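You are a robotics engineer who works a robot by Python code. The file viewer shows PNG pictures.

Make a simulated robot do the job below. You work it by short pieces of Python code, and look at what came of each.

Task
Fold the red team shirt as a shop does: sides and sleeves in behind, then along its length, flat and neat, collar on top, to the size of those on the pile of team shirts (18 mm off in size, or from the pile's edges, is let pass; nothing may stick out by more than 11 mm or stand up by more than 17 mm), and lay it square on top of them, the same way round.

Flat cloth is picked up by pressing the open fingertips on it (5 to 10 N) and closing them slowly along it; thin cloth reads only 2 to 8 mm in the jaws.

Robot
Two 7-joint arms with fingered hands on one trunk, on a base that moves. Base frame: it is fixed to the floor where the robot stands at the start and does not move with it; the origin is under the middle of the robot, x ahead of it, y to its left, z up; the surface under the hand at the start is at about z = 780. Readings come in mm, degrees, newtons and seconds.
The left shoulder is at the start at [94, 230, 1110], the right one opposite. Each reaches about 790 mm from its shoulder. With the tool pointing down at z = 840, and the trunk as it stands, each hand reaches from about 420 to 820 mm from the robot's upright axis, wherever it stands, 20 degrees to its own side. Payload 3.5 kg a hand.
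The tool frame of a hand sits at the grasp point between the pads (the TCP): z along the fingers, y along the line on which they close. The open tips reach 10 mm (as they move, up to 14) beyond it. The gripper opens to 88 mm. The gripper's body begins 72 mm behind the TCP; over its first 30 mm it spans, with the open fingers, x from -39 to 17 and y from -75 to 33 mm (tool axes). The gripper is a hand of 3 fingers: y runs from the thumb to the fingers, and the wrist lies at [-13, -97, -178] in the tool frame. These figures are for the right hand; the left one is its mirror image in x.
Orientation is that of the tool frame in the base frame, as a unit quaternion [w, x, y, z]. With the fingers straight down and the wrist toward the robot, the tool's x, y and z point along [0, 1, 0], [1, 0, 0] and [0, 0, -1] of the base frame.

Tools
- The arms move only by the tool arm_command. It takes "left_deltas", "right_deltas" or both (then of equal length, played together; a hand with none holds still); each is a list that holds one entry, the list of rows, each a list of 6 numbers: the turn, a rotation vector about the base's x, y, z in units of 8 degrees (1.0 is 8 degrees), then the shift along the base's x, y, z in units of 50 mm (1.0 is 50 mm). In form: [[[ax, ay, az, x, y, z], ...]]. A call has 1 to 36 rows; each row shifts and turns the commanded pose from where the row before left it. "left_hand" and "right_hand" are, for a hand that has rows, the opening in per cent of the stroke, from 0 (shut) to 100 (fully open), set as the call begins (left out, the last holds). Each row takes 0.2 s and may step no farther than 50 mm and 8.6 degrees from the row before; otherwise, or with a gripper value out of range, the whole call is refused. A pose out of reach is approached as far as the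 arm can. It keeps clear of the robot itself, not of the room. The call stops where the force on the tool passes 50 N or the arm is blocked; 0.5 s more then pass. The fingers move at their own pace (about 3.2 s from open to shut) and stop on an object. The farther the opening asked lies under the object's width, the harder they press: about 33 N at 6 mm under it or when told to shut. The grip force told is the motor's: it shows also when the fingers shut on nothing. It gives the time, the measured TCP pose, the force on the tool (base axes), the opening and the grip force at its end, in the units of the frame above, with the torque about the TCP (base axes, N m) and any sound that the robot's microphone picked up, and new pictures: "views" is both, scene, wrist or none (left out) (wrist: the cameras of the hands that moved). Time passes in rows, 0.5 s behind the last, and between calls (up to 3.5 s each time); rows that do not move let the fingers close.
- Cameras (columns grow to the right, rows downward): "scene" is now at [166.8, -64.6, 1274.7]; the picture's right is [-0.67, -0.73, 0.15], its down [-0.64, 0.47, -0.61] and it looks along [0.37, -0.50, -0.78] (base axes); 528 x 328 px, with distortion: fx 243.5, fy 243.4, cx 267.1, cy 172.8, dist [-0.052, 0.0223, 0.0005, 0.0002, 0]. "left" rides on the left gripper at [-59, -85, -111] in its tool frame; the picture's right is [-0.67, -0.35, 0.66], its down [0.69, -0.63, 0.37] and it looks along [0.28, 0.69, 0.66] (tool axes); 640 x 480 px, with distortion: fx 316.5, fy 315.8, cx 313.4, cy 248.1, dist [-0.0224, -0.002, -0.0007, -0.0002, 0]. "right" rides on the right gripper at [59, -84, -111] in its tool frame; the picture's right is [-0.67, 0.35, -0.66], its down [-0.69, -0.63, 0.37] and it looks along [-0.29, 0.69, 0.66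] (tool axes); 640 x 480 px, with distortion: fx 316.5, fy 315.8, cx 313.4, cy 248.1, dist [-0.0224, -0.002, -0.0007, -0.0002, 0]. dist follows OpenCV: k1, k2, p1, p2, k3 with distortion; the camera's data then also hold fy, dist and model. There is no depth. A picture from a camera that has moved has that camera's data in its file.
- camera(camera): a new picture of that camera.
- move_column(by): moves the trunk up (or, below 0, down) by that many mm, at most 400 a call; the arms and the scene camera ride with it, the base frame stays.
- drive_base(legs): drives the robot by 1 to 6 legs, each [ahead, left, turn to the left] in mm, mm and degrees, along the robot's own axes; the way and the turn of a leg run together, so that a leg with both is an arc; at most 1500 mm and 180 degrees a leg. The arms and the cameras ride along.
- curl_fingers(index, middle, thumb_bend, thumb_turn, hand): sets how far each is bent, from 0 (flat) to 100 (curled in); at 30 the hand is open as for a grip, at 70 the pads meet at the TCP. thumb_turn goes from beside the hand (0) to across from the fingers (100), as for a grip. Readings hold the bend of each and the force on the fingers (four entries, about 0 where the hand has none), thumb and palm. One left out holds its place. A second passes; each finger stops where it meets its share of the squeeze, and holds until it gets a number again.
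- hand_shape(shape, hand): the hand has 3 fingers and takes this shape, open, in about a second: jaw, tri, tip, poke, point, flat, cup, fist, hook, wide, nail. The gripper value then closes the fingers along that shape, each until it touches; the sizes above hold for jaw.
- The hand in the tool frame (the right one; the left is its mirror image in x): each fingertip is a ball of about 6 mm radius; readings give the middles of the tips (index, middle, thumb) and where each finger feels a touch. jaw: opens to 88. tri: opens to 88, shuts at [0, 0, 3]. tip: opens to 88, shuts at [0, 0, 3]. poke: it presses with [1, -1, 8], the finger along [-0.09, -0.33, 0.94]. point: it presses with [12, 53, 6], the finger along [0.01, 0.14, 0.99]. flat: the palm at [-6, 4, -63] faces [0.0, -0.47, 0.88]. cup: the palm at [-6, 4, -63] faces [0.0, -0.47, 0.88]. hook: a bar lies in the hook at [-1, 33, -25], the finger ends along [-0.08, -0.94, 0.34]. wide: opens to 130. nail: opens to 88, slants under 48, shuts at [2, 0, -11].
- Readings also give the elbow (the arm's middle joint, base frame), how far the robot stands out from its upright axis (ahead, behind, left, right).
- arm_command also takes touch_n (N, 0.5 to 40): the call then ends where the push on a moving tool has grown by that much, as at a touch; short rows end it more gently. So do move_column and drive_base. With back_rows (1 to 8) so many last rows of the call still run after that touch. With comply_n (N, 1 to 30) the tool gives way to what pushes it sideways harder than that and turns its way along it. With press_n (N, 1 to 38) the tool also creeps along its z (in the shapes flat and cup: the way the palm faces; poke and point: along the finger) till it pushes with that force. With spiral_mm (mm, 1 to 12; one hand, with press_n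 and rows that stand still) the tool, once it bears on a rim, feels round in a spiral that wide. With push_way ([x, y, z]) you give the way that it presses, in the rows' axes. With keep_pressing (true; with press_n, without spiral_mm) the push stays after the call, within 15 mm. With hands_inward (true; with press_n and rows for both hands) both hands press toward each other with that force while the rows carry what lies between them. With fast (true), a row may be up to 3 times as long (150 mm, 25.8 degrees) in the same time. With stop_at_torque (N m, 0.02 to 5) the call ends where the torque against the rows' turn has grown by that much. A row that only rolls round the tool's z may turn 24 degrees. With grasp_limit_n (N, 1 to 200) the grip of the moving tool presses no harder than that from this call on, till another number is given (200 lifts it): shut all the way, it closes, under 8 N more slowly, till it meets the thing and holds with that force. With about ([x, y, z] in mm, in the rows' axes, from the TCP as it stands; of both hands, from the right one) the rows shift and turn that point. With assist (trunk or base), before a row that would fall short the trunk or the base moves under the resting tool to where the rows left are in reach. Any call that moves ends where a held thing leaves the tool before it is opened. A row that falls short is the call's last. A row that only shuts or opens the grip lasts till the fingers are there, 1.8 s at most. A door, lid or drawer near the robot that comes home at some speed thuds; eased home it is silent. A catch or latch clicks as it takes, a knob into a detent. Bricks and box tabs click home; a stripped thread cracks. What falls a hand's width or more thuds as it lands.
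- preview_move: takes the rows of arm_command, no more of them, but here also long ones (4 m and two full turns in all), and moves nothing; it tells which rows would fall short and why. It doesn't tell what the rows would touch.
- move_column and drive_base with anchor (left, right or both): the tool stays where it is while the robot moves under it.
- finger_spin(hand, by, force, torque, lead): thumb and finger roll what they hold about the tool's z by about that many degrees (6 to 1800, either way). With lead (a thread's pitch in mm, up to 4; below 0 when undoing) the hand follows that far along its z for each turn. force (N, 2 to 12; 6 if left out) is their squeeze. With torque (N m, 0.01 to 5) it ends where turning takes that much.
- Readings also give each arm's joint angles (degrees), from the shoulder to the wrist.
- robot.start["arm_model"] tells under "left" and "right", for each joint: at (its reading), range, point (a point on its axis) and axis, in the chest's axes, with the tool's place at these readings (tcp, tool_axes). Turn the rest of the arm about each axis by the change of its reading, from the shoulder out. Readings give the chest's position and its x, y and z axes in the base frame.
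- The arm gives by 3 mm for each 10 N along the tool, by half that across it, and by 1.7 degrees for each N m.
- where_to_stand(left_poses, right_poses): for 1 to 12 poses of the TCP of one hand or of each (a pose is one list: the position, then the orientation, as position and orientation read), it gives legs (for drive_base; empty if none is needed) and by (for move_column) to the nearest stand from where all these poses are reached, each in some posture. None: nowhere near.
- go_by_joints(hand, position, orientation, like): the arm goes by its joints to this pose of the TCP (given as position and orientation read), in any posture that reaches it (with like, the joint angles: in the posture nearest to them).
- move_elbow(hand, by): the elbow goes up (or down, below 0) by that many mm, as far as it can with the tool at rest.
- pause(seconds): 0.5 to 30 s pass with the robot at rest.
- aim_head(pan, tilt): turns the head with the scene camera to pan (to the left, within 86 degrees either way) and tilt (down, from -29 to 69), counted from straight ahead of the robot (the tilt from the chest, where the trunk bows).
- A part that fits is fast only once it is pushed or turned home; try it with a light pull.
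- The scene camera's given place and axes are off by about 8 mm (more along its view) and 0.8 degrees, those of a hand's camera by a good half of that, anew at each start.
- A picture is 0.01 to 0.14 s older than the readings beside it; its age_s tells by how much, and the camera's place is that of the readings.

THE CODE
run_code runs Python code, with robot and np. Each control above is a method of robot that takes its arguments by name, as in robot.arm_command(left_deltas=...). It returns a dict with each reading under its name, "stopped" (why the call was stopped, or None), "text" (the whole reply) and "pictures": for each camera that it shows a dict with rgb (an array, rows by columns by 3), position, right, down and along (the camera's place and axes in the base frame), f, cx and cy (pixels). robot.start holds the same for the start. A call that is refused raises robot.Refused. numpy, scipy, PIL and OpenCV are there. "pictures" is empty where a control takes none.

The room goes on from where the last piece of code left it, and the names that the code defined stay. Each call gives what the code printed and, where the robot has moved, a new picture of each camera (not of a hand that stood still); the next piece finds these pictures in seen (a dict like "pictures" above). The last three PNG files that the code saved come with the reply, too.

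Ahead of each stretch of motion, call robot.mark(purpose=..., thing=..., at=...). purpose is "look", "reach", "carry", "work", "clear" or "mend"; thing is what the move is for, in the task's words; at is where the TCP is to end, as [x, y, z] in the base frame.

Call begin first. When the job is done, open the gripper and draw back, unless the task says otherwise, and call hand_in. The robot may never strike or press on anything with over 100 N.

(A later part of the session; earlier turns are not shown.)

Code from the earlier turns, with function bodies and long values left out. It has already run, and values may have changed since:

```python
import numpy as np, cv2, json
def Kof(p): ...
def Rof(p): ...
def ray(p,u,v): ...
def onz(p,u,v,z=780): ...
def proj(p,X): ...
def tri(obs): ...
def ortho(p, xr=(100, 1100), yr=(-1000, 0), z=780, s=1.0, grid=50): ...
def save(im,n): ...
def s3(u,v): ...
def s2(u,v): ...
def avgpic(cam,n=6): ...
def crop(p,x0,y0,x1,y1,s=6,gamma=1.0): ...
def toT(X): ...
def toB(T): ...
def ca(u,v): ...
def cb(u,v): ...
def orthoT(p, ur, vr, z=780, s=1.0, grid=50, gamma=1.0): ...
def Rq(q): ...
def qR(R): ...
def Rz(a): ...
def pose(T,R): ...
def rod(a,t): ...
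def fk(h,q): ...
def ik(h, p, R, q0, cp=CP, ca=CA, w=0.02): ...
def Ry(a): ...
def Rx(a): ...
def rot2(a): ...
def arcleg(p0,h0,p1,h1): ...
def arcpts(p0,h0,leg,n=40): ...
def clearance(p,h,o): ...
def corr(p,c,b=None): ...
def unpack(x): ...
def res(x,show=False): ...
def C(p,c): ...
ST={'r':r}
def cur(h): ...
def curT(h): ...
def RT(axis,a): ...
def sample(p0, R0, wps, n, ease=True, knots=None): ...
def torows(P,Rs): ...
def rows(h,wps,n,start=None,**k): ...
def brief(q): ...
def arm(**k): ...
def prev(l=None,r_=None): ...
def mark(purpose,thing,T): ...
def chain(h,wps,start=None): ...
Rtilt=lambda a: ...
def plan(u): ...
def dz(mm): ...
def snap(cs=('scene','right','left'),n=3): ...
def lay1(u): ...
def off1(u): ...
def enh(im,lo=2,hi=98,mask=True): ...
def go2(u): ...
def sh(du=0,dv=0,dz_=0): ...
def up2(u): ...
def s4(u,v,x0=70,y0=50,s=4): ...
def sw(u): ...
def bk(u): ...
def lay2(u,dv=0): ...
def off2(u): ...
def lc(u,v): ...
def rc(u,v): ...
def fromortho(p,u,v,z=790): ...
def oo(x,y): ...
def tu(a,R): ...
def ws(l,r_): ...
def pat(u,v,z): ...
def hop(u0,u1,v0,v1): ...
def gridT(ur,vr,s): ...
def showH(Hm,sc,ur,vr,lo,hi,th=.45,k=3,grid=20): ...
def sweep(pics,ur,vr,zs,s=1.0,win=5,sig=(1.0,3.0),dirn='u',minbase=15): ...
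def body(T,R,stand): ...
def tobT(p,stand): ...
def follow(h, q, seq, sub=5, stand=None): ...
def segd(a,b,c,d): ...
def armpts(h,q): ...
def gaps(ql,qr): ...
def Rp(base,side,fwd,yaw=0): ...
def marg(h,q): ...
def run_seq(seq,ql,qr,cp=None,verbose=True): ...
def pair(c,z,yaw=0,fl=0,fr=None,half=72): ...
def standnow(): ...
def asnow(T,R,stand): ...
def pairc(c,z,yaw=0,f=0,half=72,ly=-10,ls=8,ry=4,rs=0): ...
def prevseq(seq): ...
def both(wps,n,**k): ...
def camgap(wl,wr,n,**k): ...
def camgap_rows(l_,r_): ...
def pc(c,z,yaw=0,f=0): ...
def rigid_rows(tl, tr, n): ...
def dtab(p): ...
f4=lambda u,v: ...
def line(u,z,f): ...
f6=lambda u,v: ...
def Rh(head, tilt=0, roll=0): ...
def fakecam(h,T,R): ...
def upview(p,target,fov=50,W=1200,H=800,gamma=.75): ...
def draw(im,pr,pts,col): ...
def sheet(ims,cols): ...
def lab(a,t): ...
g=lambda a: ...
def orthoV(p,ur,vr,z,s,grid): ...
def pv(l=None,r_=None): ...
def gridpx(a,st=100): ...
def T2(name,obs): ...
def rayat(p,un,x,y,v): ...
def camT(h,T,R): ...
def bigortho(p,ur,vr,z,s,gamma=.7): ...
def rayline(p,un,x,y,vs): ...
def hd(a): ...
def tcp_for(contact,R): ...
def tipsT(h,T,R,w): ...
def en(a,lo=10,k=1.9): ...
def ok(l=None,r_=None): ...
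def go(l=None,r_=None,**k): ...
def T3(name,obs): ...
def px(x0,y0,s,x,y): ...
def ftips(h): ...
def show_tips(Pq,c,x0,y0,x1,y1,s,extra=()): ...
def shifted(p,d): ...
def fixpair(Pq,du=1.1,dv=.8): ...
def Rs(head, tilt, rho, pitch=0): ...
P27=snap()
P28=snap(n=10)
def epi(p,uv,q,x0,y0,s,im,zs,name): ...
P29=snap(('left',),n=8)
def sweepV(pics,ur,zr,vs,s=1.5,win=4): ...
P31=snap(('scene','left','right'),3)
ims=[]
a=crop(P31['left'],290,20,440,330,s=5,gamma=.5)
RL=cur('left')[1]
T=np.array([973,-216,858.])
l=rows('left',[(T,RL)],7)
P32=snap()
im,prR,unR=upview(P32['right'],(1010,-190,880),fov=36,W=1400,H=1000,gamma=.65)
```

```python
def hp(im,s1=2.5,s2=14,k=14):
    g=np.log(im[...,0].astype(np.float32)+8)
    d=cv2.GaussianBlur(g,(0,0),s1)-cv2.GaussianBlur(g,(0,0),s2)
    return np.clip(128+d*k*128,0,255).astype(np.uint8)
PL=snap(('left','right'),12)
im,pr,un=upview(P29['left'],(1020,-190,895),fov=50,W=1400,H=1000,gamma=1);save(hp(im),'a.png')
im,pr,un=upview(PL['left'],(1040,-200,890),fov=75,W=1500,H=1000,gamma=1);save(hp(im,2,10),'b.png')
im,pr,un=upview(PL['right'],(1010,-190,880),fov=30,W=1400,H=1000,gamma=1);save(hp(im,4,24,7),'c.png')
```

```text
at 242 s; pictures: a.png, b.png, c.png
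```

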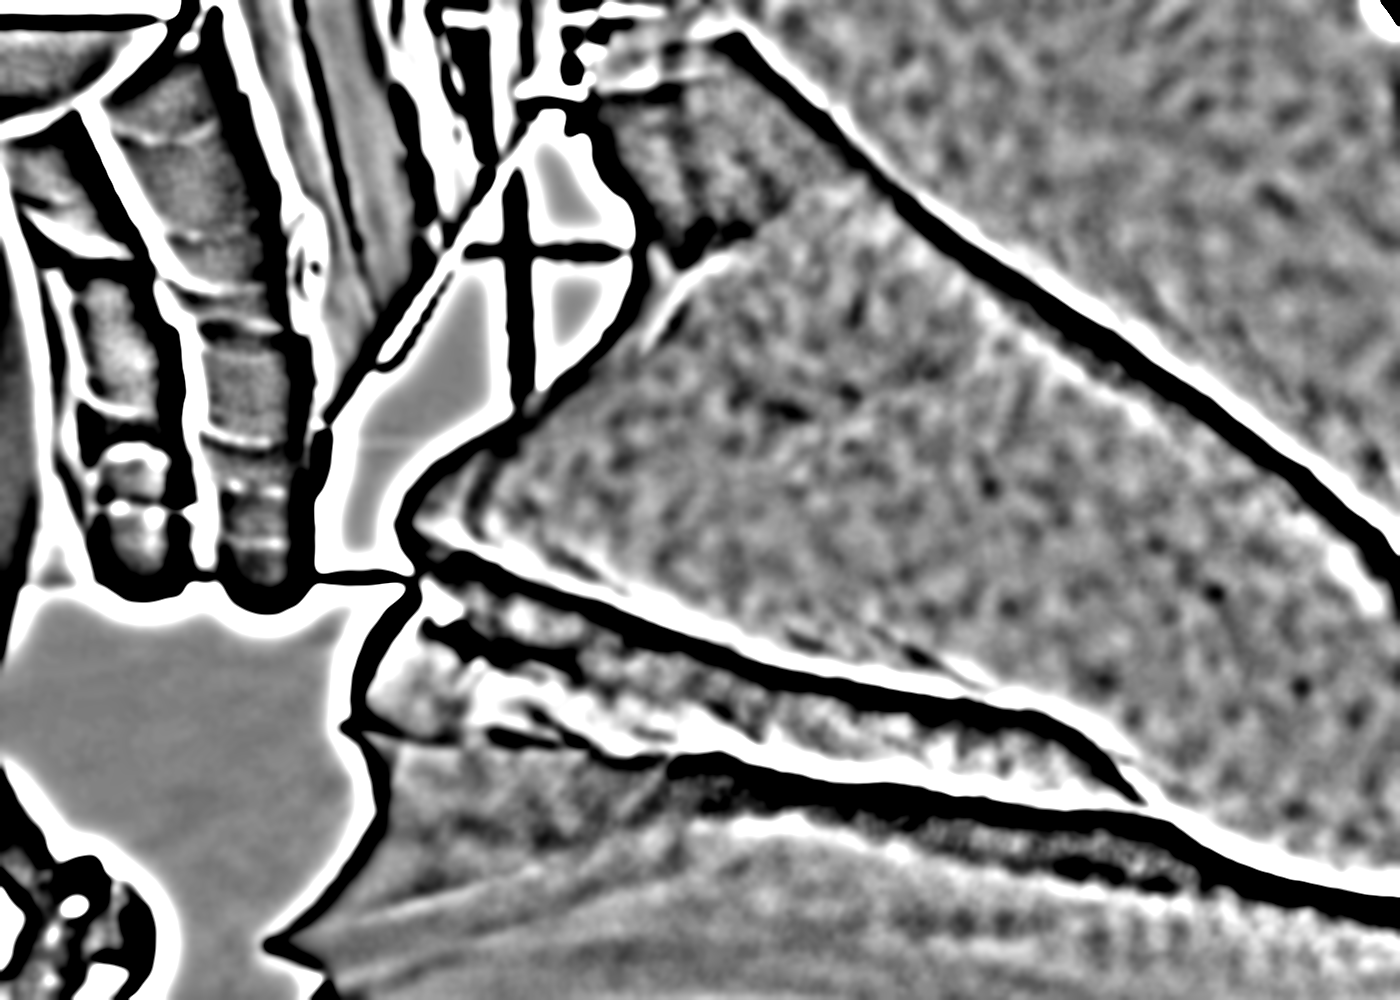

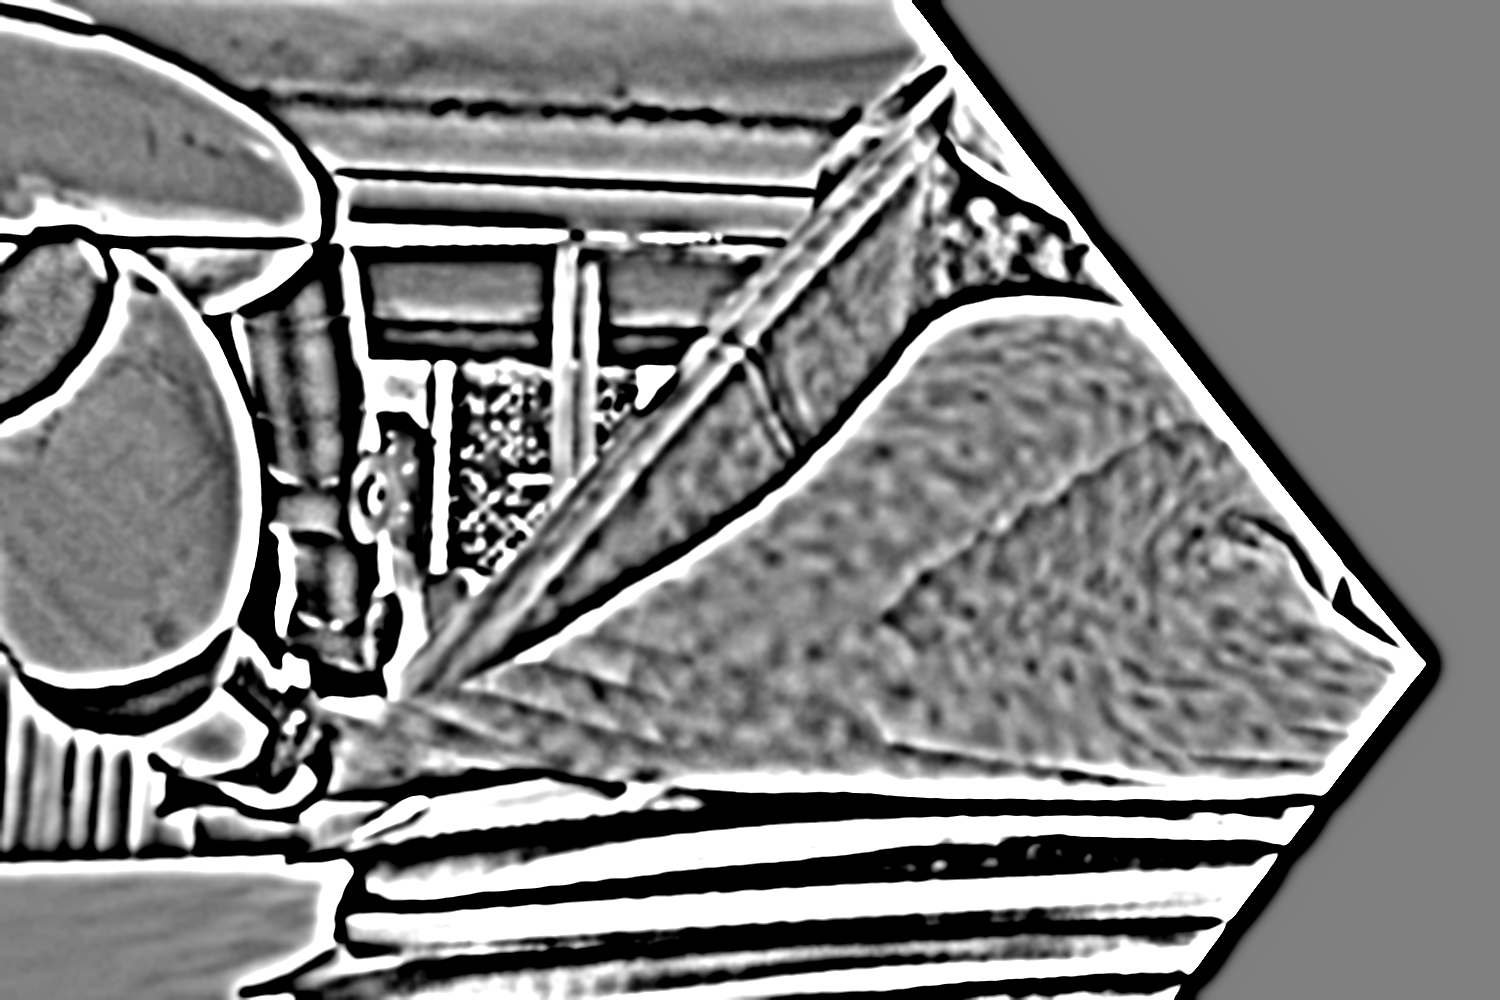

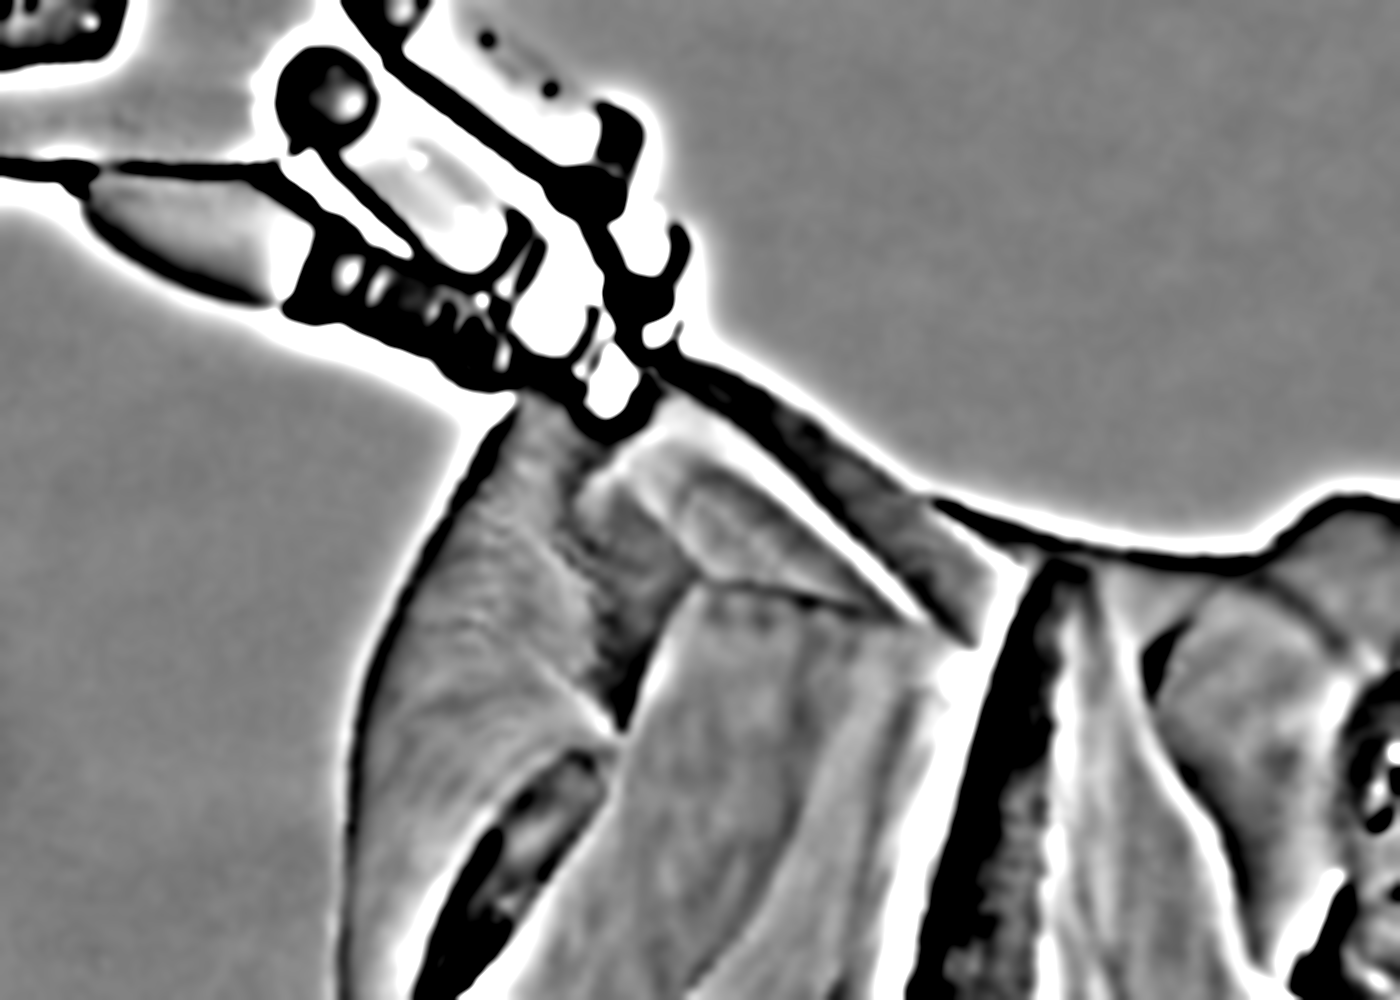

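```python
for T,R in [((1205,-105,1066),Rs(180,-12,12)),((1205,-105,1066),Rs(180,0,12)),((1235,-105,1060),Rs(180,-5,12)),((1235,-105,1060),Rs(180,-20,12)),((1260,-105,1050),Rs(180,-20,12))]:
    r_=rows('right',[(np.array(T,float),R)],8)
    t=robot.preview_move(right_deltas=[r_])['text'];print(T,t[:400].replace('\n',' | '))
print(toT(ST['r']['right_elbow']),toT(ST['r']['chest position']))
```

```text
(1205, -105, 1066) every row is in reach | right fingertips at the last pose, as now bent (base frame): [[1134.0, -424.0, 1064.0], [1138.0, -409.0, 1061.0], [1142.0, -419.0, 1065.0]]
(1205, -105, 1066) every row is in reach | right fingertips at the last pose, as now bent (base frame): [[1134.0, -424.0, 1064.0], [1138.0, -409.0, 1061.0], [1141.0, -419.0, 1064.0]]
(1235, -105, 1060) right hand would fall short: row 7 (row 7: joint 4 at its end (1 is at the shoulder); short by 9.0 mm and 1.0 degrees; another posture of the arm reaches the last pose; with assist the robot looks for a place from which the rows are in reach) | right fingertips at the last pose, as now bent (base frame): [[1163.0, -432.0, 1058.0], [1167.0, -417.0, 1055.0], [1171.0, -427.0, 1058.0]]
(1235, -105, 1060) every row is in reach | right fingertips at the last pose, as now bent (base frame): [[1164.0, -432.0, 1058.0], [1168.0, -417.0, 1055.0], [1171.0, -427.0, 1060.0]]
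(1260, -105, 1050) every row is in reach | right fingertips at the last pose, as now bent (base frame): [[1188.0, -439.0, 1048.0], [1192.0, -424.0, 1045.0], [1195.0, -433.0, 1050.0]]
[1311.82823509  194.76057513 1181.        ] [1524.14839983 -277.3888161  1088.1       ]
at 242 s; pictures: scene
```

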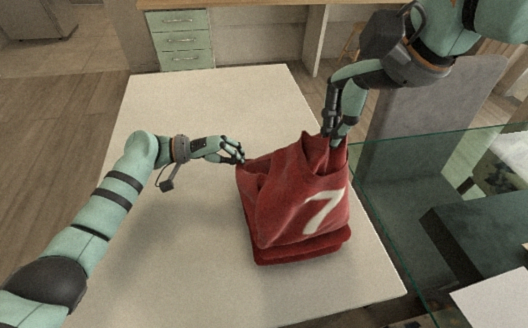

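```python
T=np.array([1200,-110,1064.])
r_=rows('right',[(T,Rs(180,-17,12))],9)
assert ok(None,r_)
mark('mend','near sleeve of the red team shirt',T)
q=arm(right_deltas=r_,touch_n=7)
P33=snap()
im,prL,unL=upview(P33['left'],(1040,-200,890),fov=75,W=1500,H=1000,gamma=.6);save(im,'a.png')
im,prR,unR=upview(P33['right'],(1030,-170,880),fov=45,W=1400,H=1000,gamma=.65);save(im,'b.png')
im,prS,unS=upview(P33['scene'],(1080,-150,900),fov=45,W=1300,H=1000,gamma=.65);save(im,'c.png')
```

```text
t 244.6 stopped None {"right joints allow a turn about the tool's z of": [70.0, -90.0]}
left T [ 972.8 -216.   859. ] zT [ 0.06  0.76 -0.64] yT [0.05 0.64 0.77] F_T [4.6 3.3 4.3] w 0.0 g 1.6 ff [0.1, 0.1, 0.0, 0.0, 0.0, 0.1] q [ 59.  18. -20.  56. 139. -81. -61.]
right T [1200.2 -110.8 1063.7] zT [ 0.29 -0.2  -0.94] yT [-0.96 -0.05 -0.29] F_T [-2.  -1.9 -2. ] w 0.0 g 33.8 ff [0.0, 0.0, 0.0, 0.0, 0.0, 0.1] q [ 103.   82.  -52.  134.  137. -101.  109.]
at 245 s; pictures: scene, right, a.png, b.png, c.png
```

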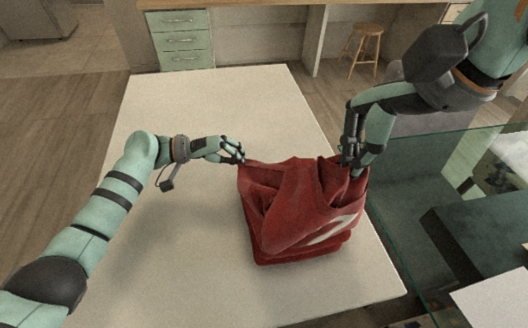

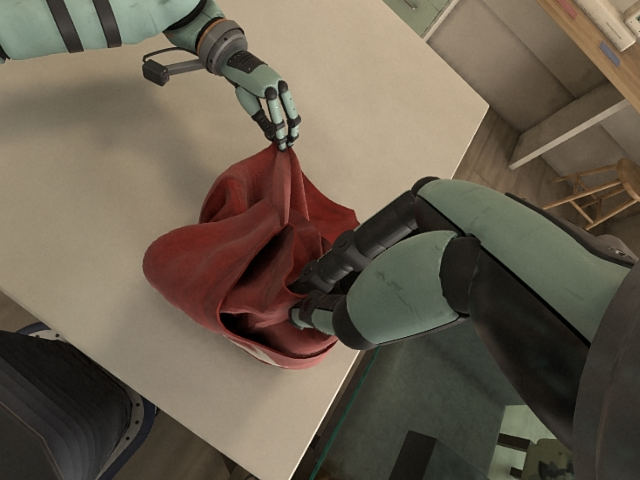

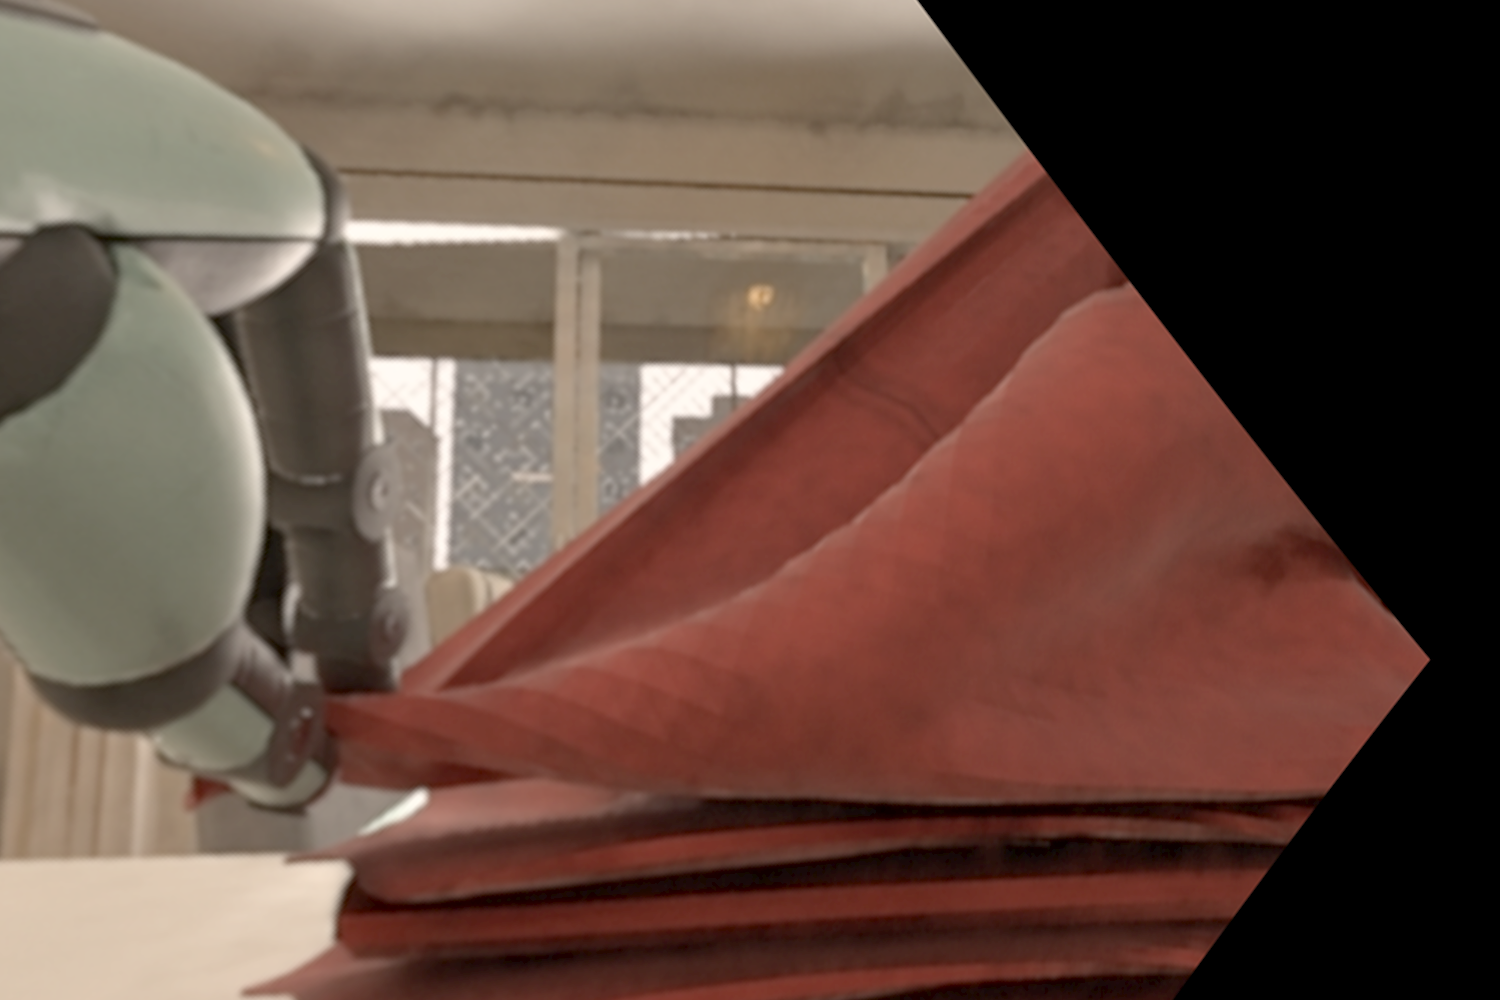

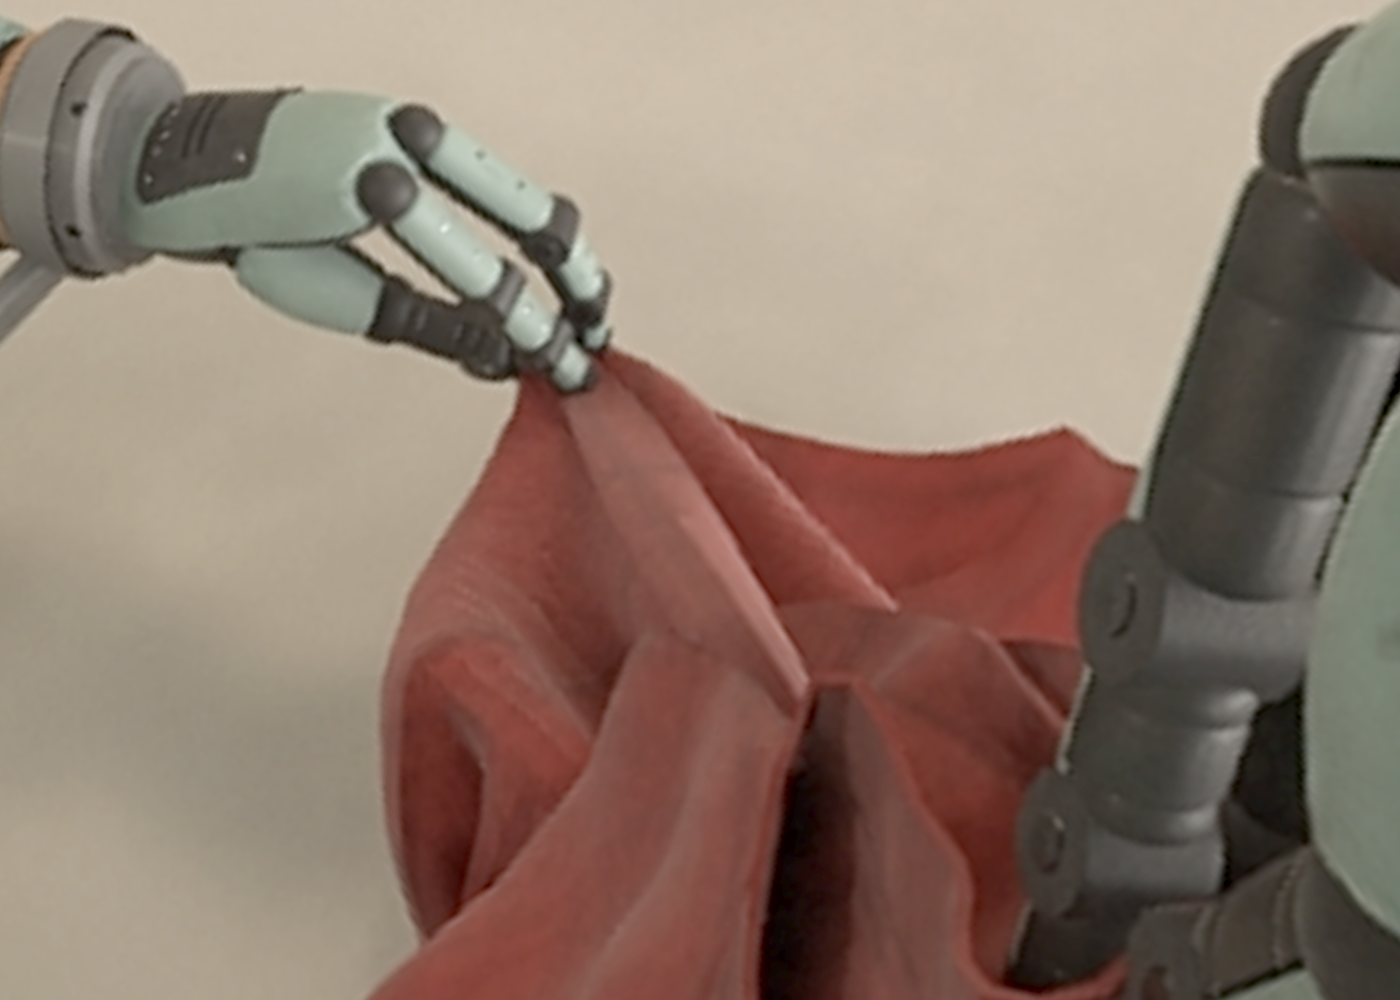

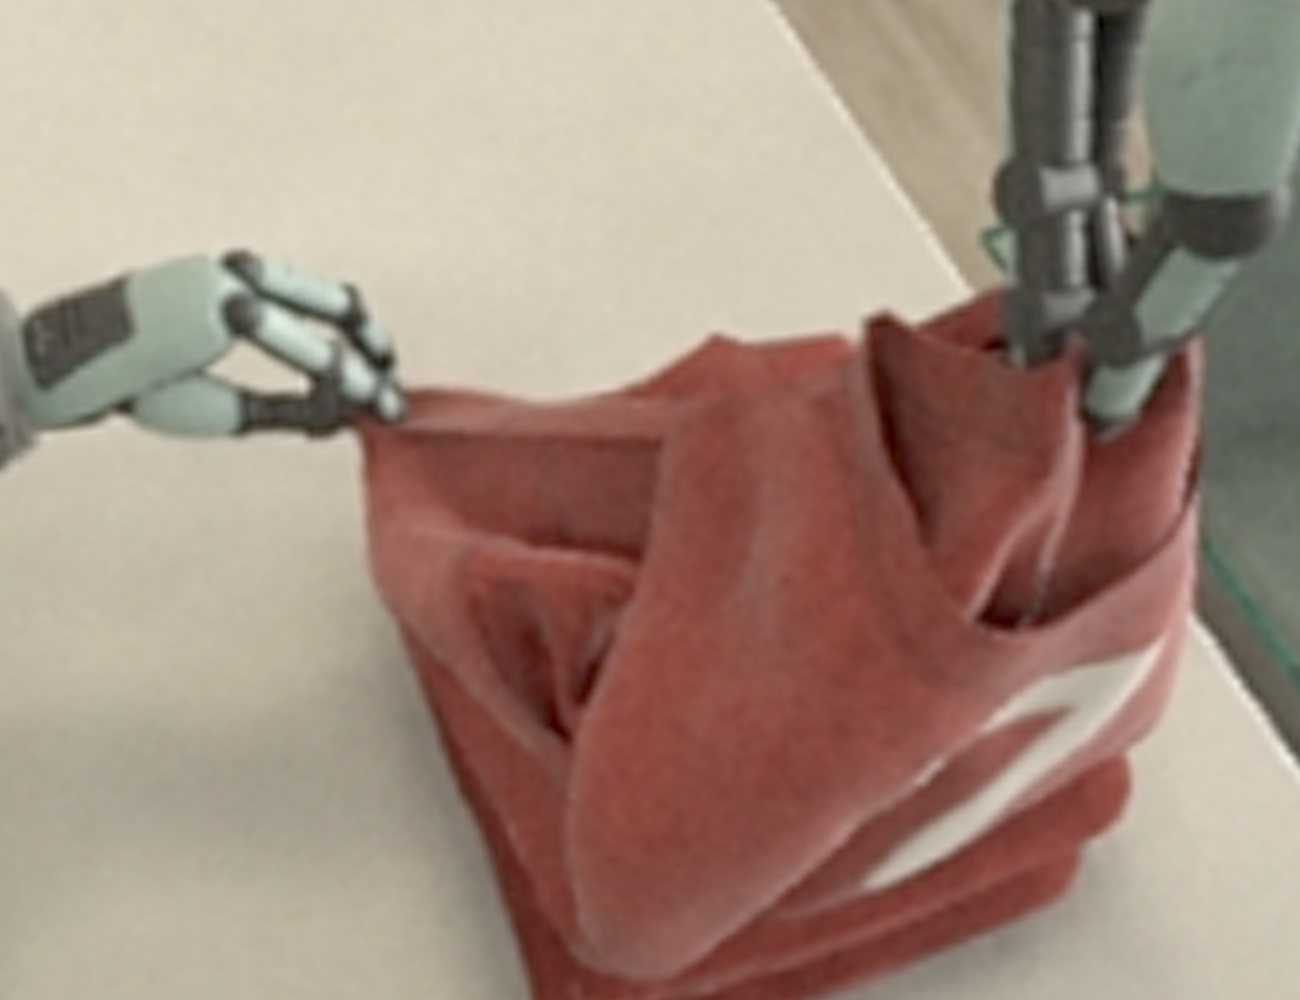

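```python
TL=np.array([995,-198,925.]);TR=np.array([1180,-114,1064.])
l=rows('left',[(TL,Rh(86,62,0))],9)
r_=rows('right',[(TR,Rs(180,-15,12))],9)
mark('mend','near sleeve of the red team shirt',TL)
q=go(l,r_,grasp_limit_n=200)
P34=snap()
im,prL,unL=upview(P34['left'],(1040,-180,890),fov=80,W=1500,H=1000,gamma=.55);save(im,'a.png')
im,prR,unR=upview(P34['right'],(1030,-170,880),fov=45,W=1400,H=1000,gamma=.65);save(im,'b.png')
im,prS,unS=upview(P34['scene'],(1080,-150,900),fov=45,W=1300,H=1000,gamma=.65);save(im,'c.png')
```

```text
t 247.2 stopped None {"left joints allow a turn about the tool's z of": [180.0, -40.0], "right joints allow a turn about the tool's z of": [70.0, -90.0]}
left T [ 995.1 -198.1  924.6] zT [ 0.05  0.88 -0.47] yT [0.03 0.47 0.88] F_T [-0.5  1.7  0.2] w 0.0 g 33.2 ff [0.0, 0.1, 0.0, 0.0, 0.0, 0.0] q [ 55.  16. -15.  68. 141. -75. -58.]
right T [1180.  -113.5 1064.4] zT [ 0.26 -0.2  -0.94] yT [-0.96 -0.06 -0.26] F_T [ 0.9  0.  -0.1] w 0.0 g 33.0 ff [0.0, 0.1, 0.1, 0.0, 0.1, 0.0] q [ 101.   79.  -51.  131.  134. -102.  109.]
at 248 s; pictures: scene, right, left, a.png, b.png, c.png
```

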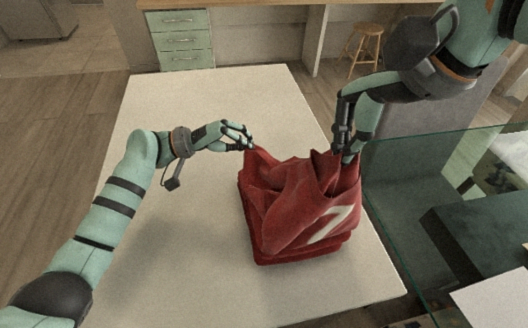

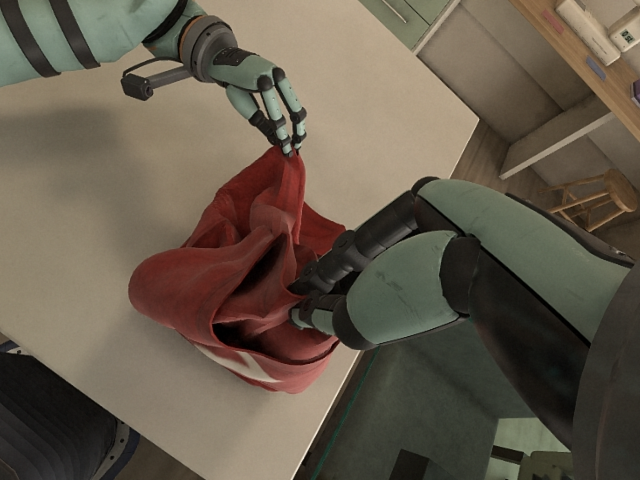

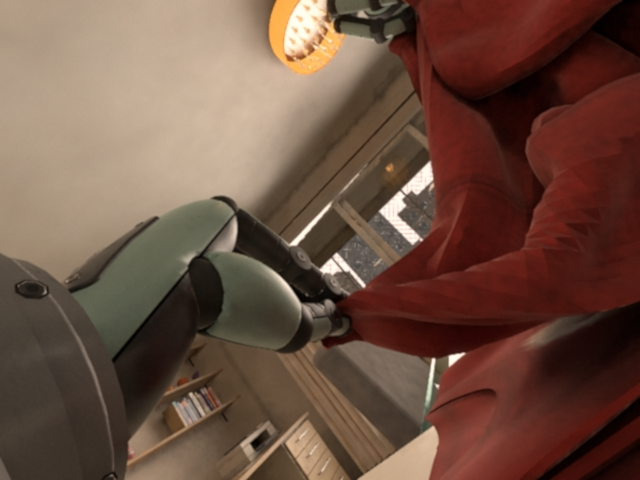

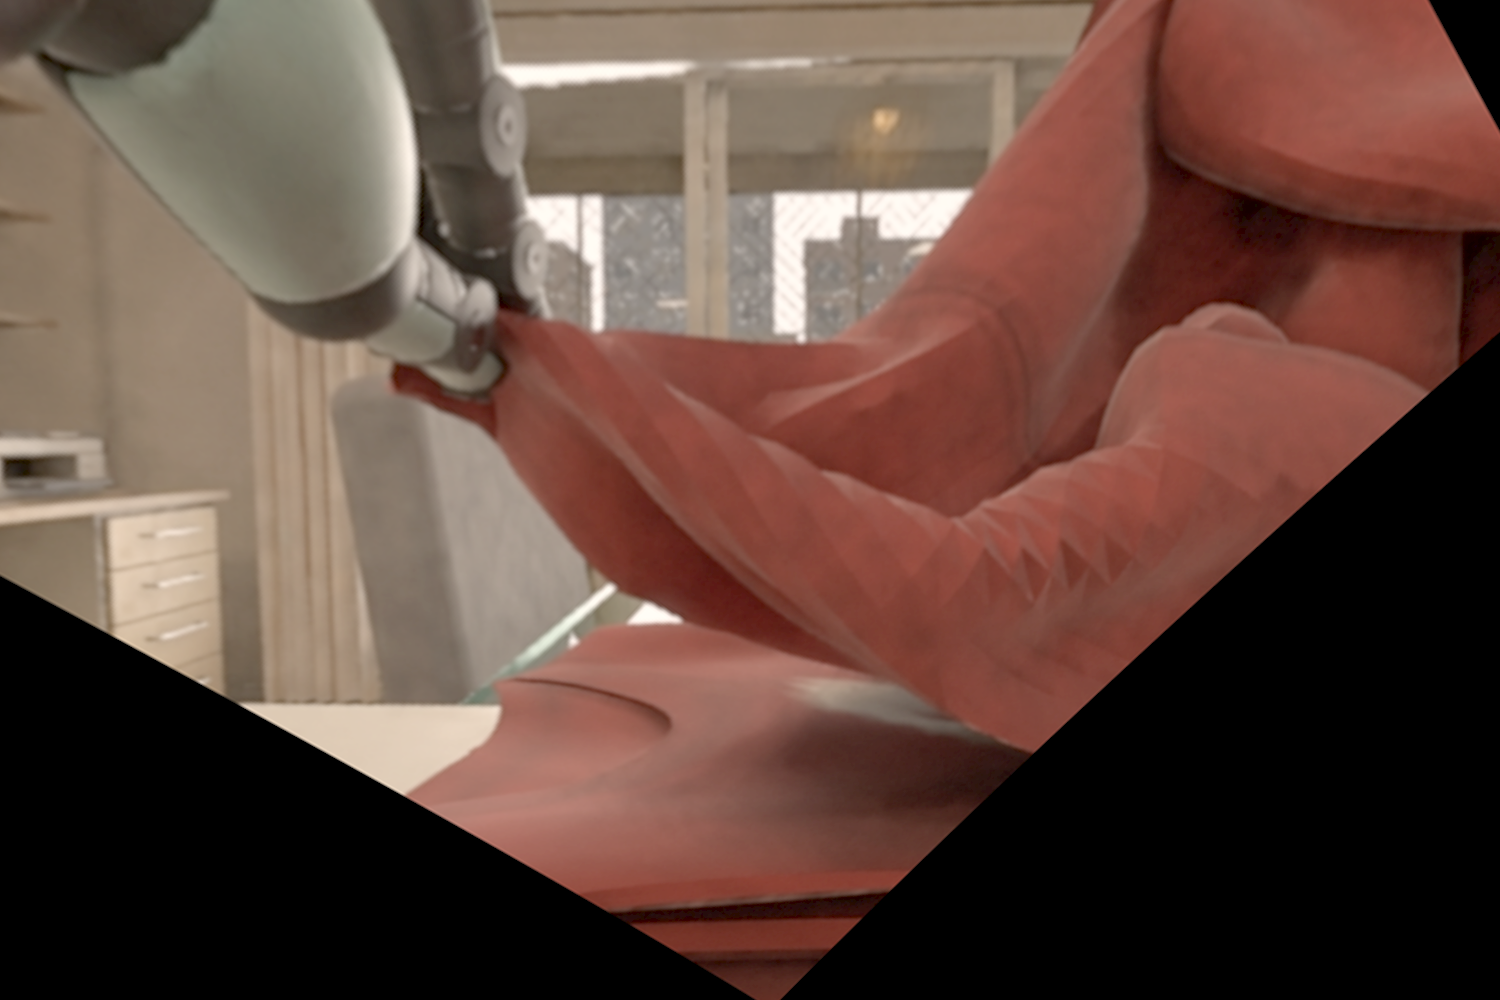

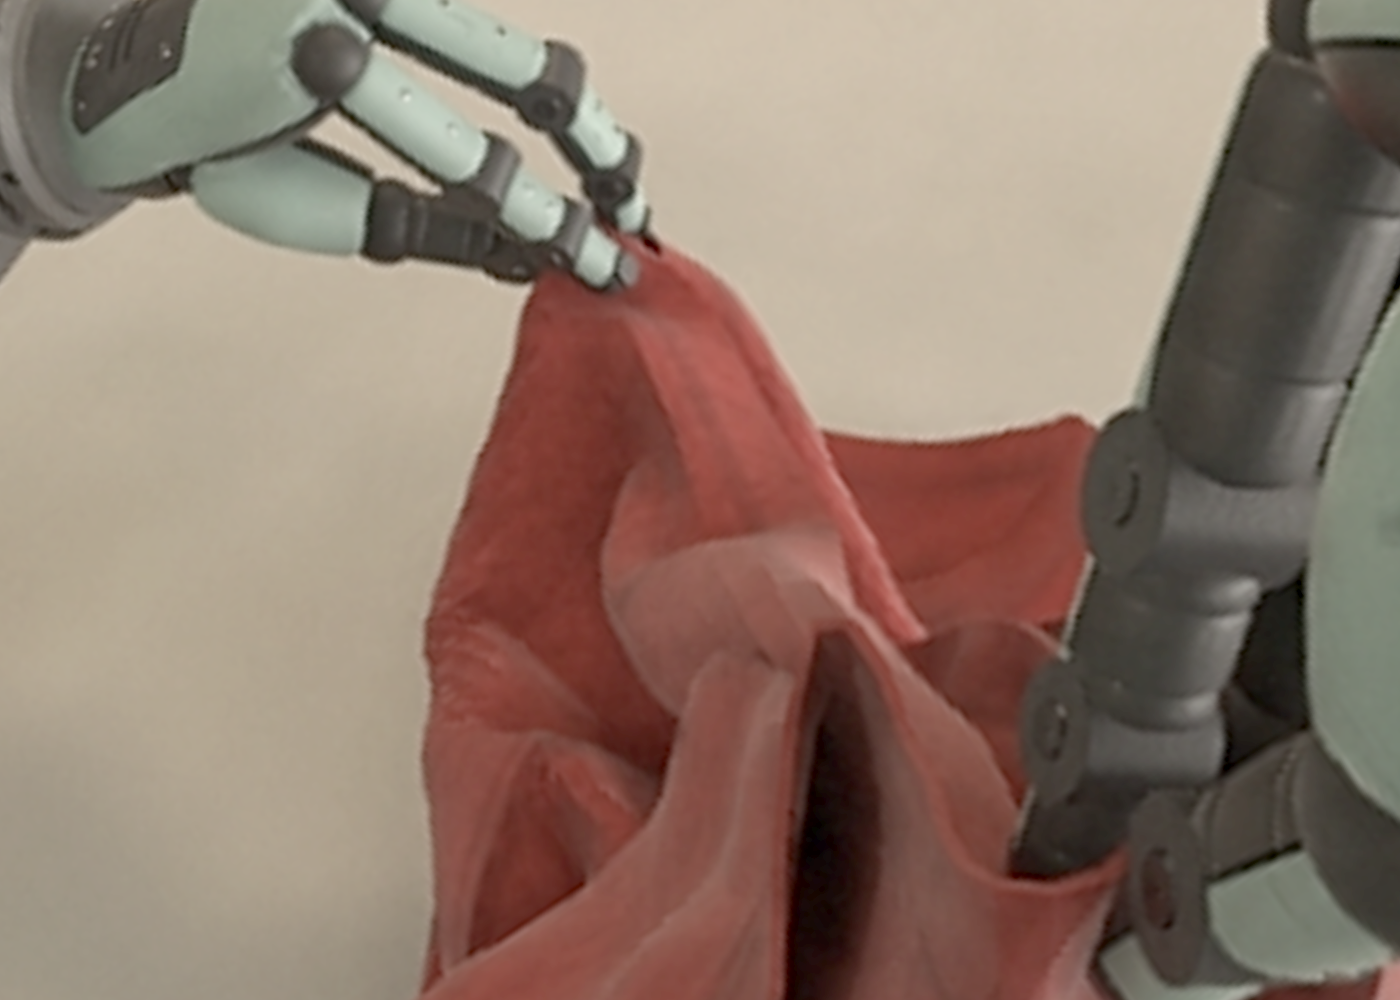

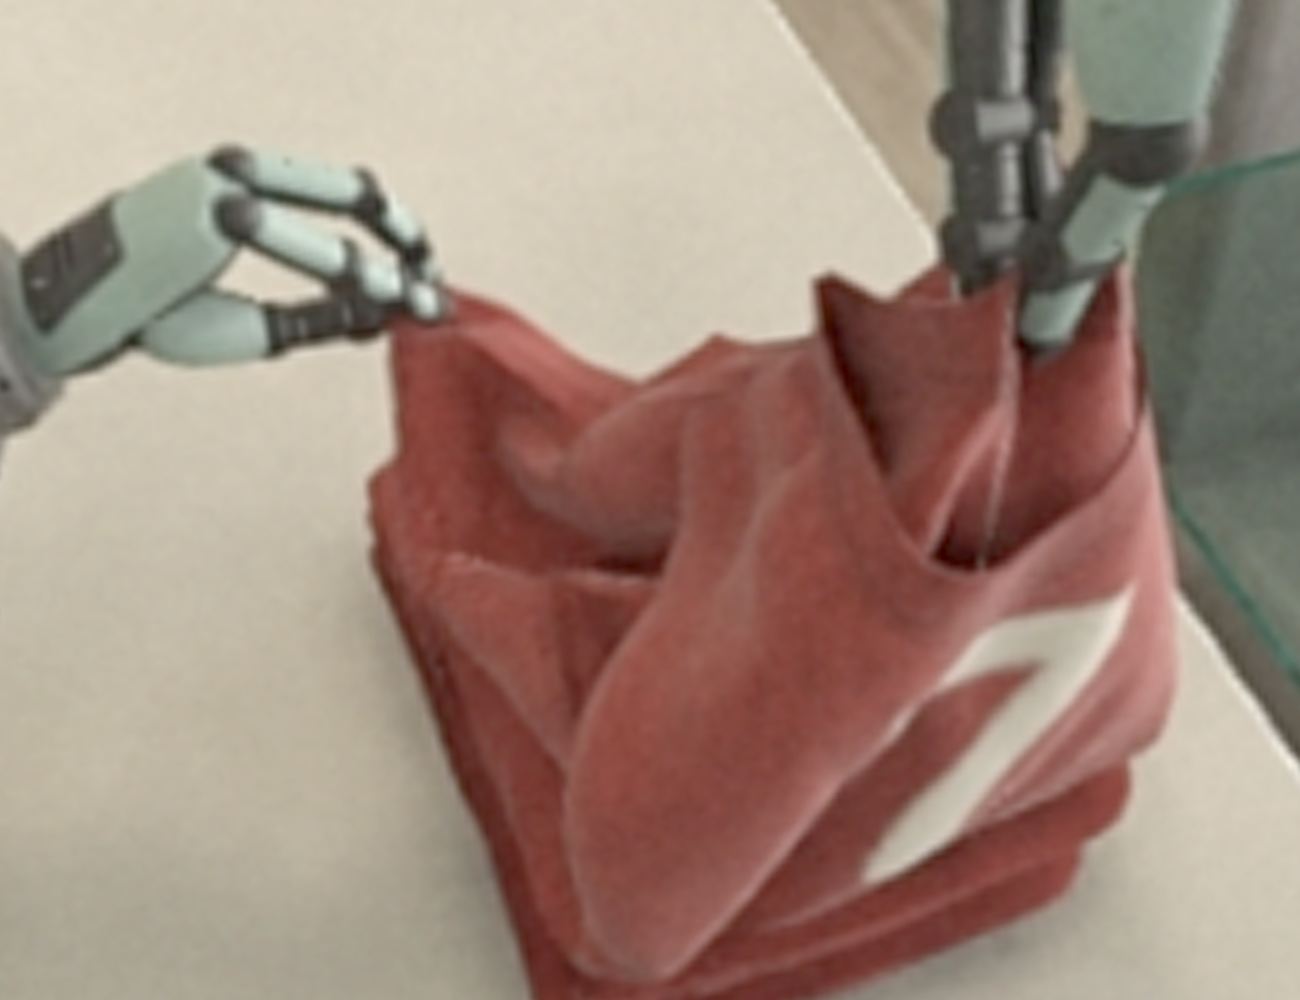

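```python
mark('mend','red team shirt',curT('right')+[0,0,200])
q=robot.move_column(by=200);ST['r']=q;brief(q)
print(q['trunk travel left (down, up)'],q['chest position'],standnow())
P35=snap()
im,prL,unL=upview(P35['left'],(1070,-150,1050),fov=100,W=1500,H=1100,gamma=.6);save(im,'a.png')
im,prS,unS=upview(P35['scene'],(1100,-150,1050),fov=60,W=1300,H=1100,gamma=.65);save(im,'c.png')
```

```text
t 250.7 stopped None {}
left T [ 994.1 -197.3 1123.1] zT [ 0.06  0.88 -0.47] yT [0.03 0.47 0.88] F_T [-0.5  2.3  1.1] w 0.0 g 33.0 ff [0.0, 0.1, 0.0, 0.0, 0.0, 0.0] q [ 60.   3.   8.  31. 132. -98. -64.]
right T [1180.  -113.2 1262.6] zT [ 0.26 -0.2  -0.95] yT [-0.97 -0.06 -0.25] F_T [2.2 0.2 1.1] w 0.0 g 32.9 ff [0.1, 0.0, 0.1, 0.0, 0.1, 0.1] q [ 97.  74. -67. 120. 125. -91.  95.]
[-369.0, 86.0] [1453.7, -686.3, 1294.8] (np.float64(1565.831227338123), np.float64(-281.29674276960156), 175.79999999999998)
at 251 s; pictures: scene, right, left, a.png, c.png
```

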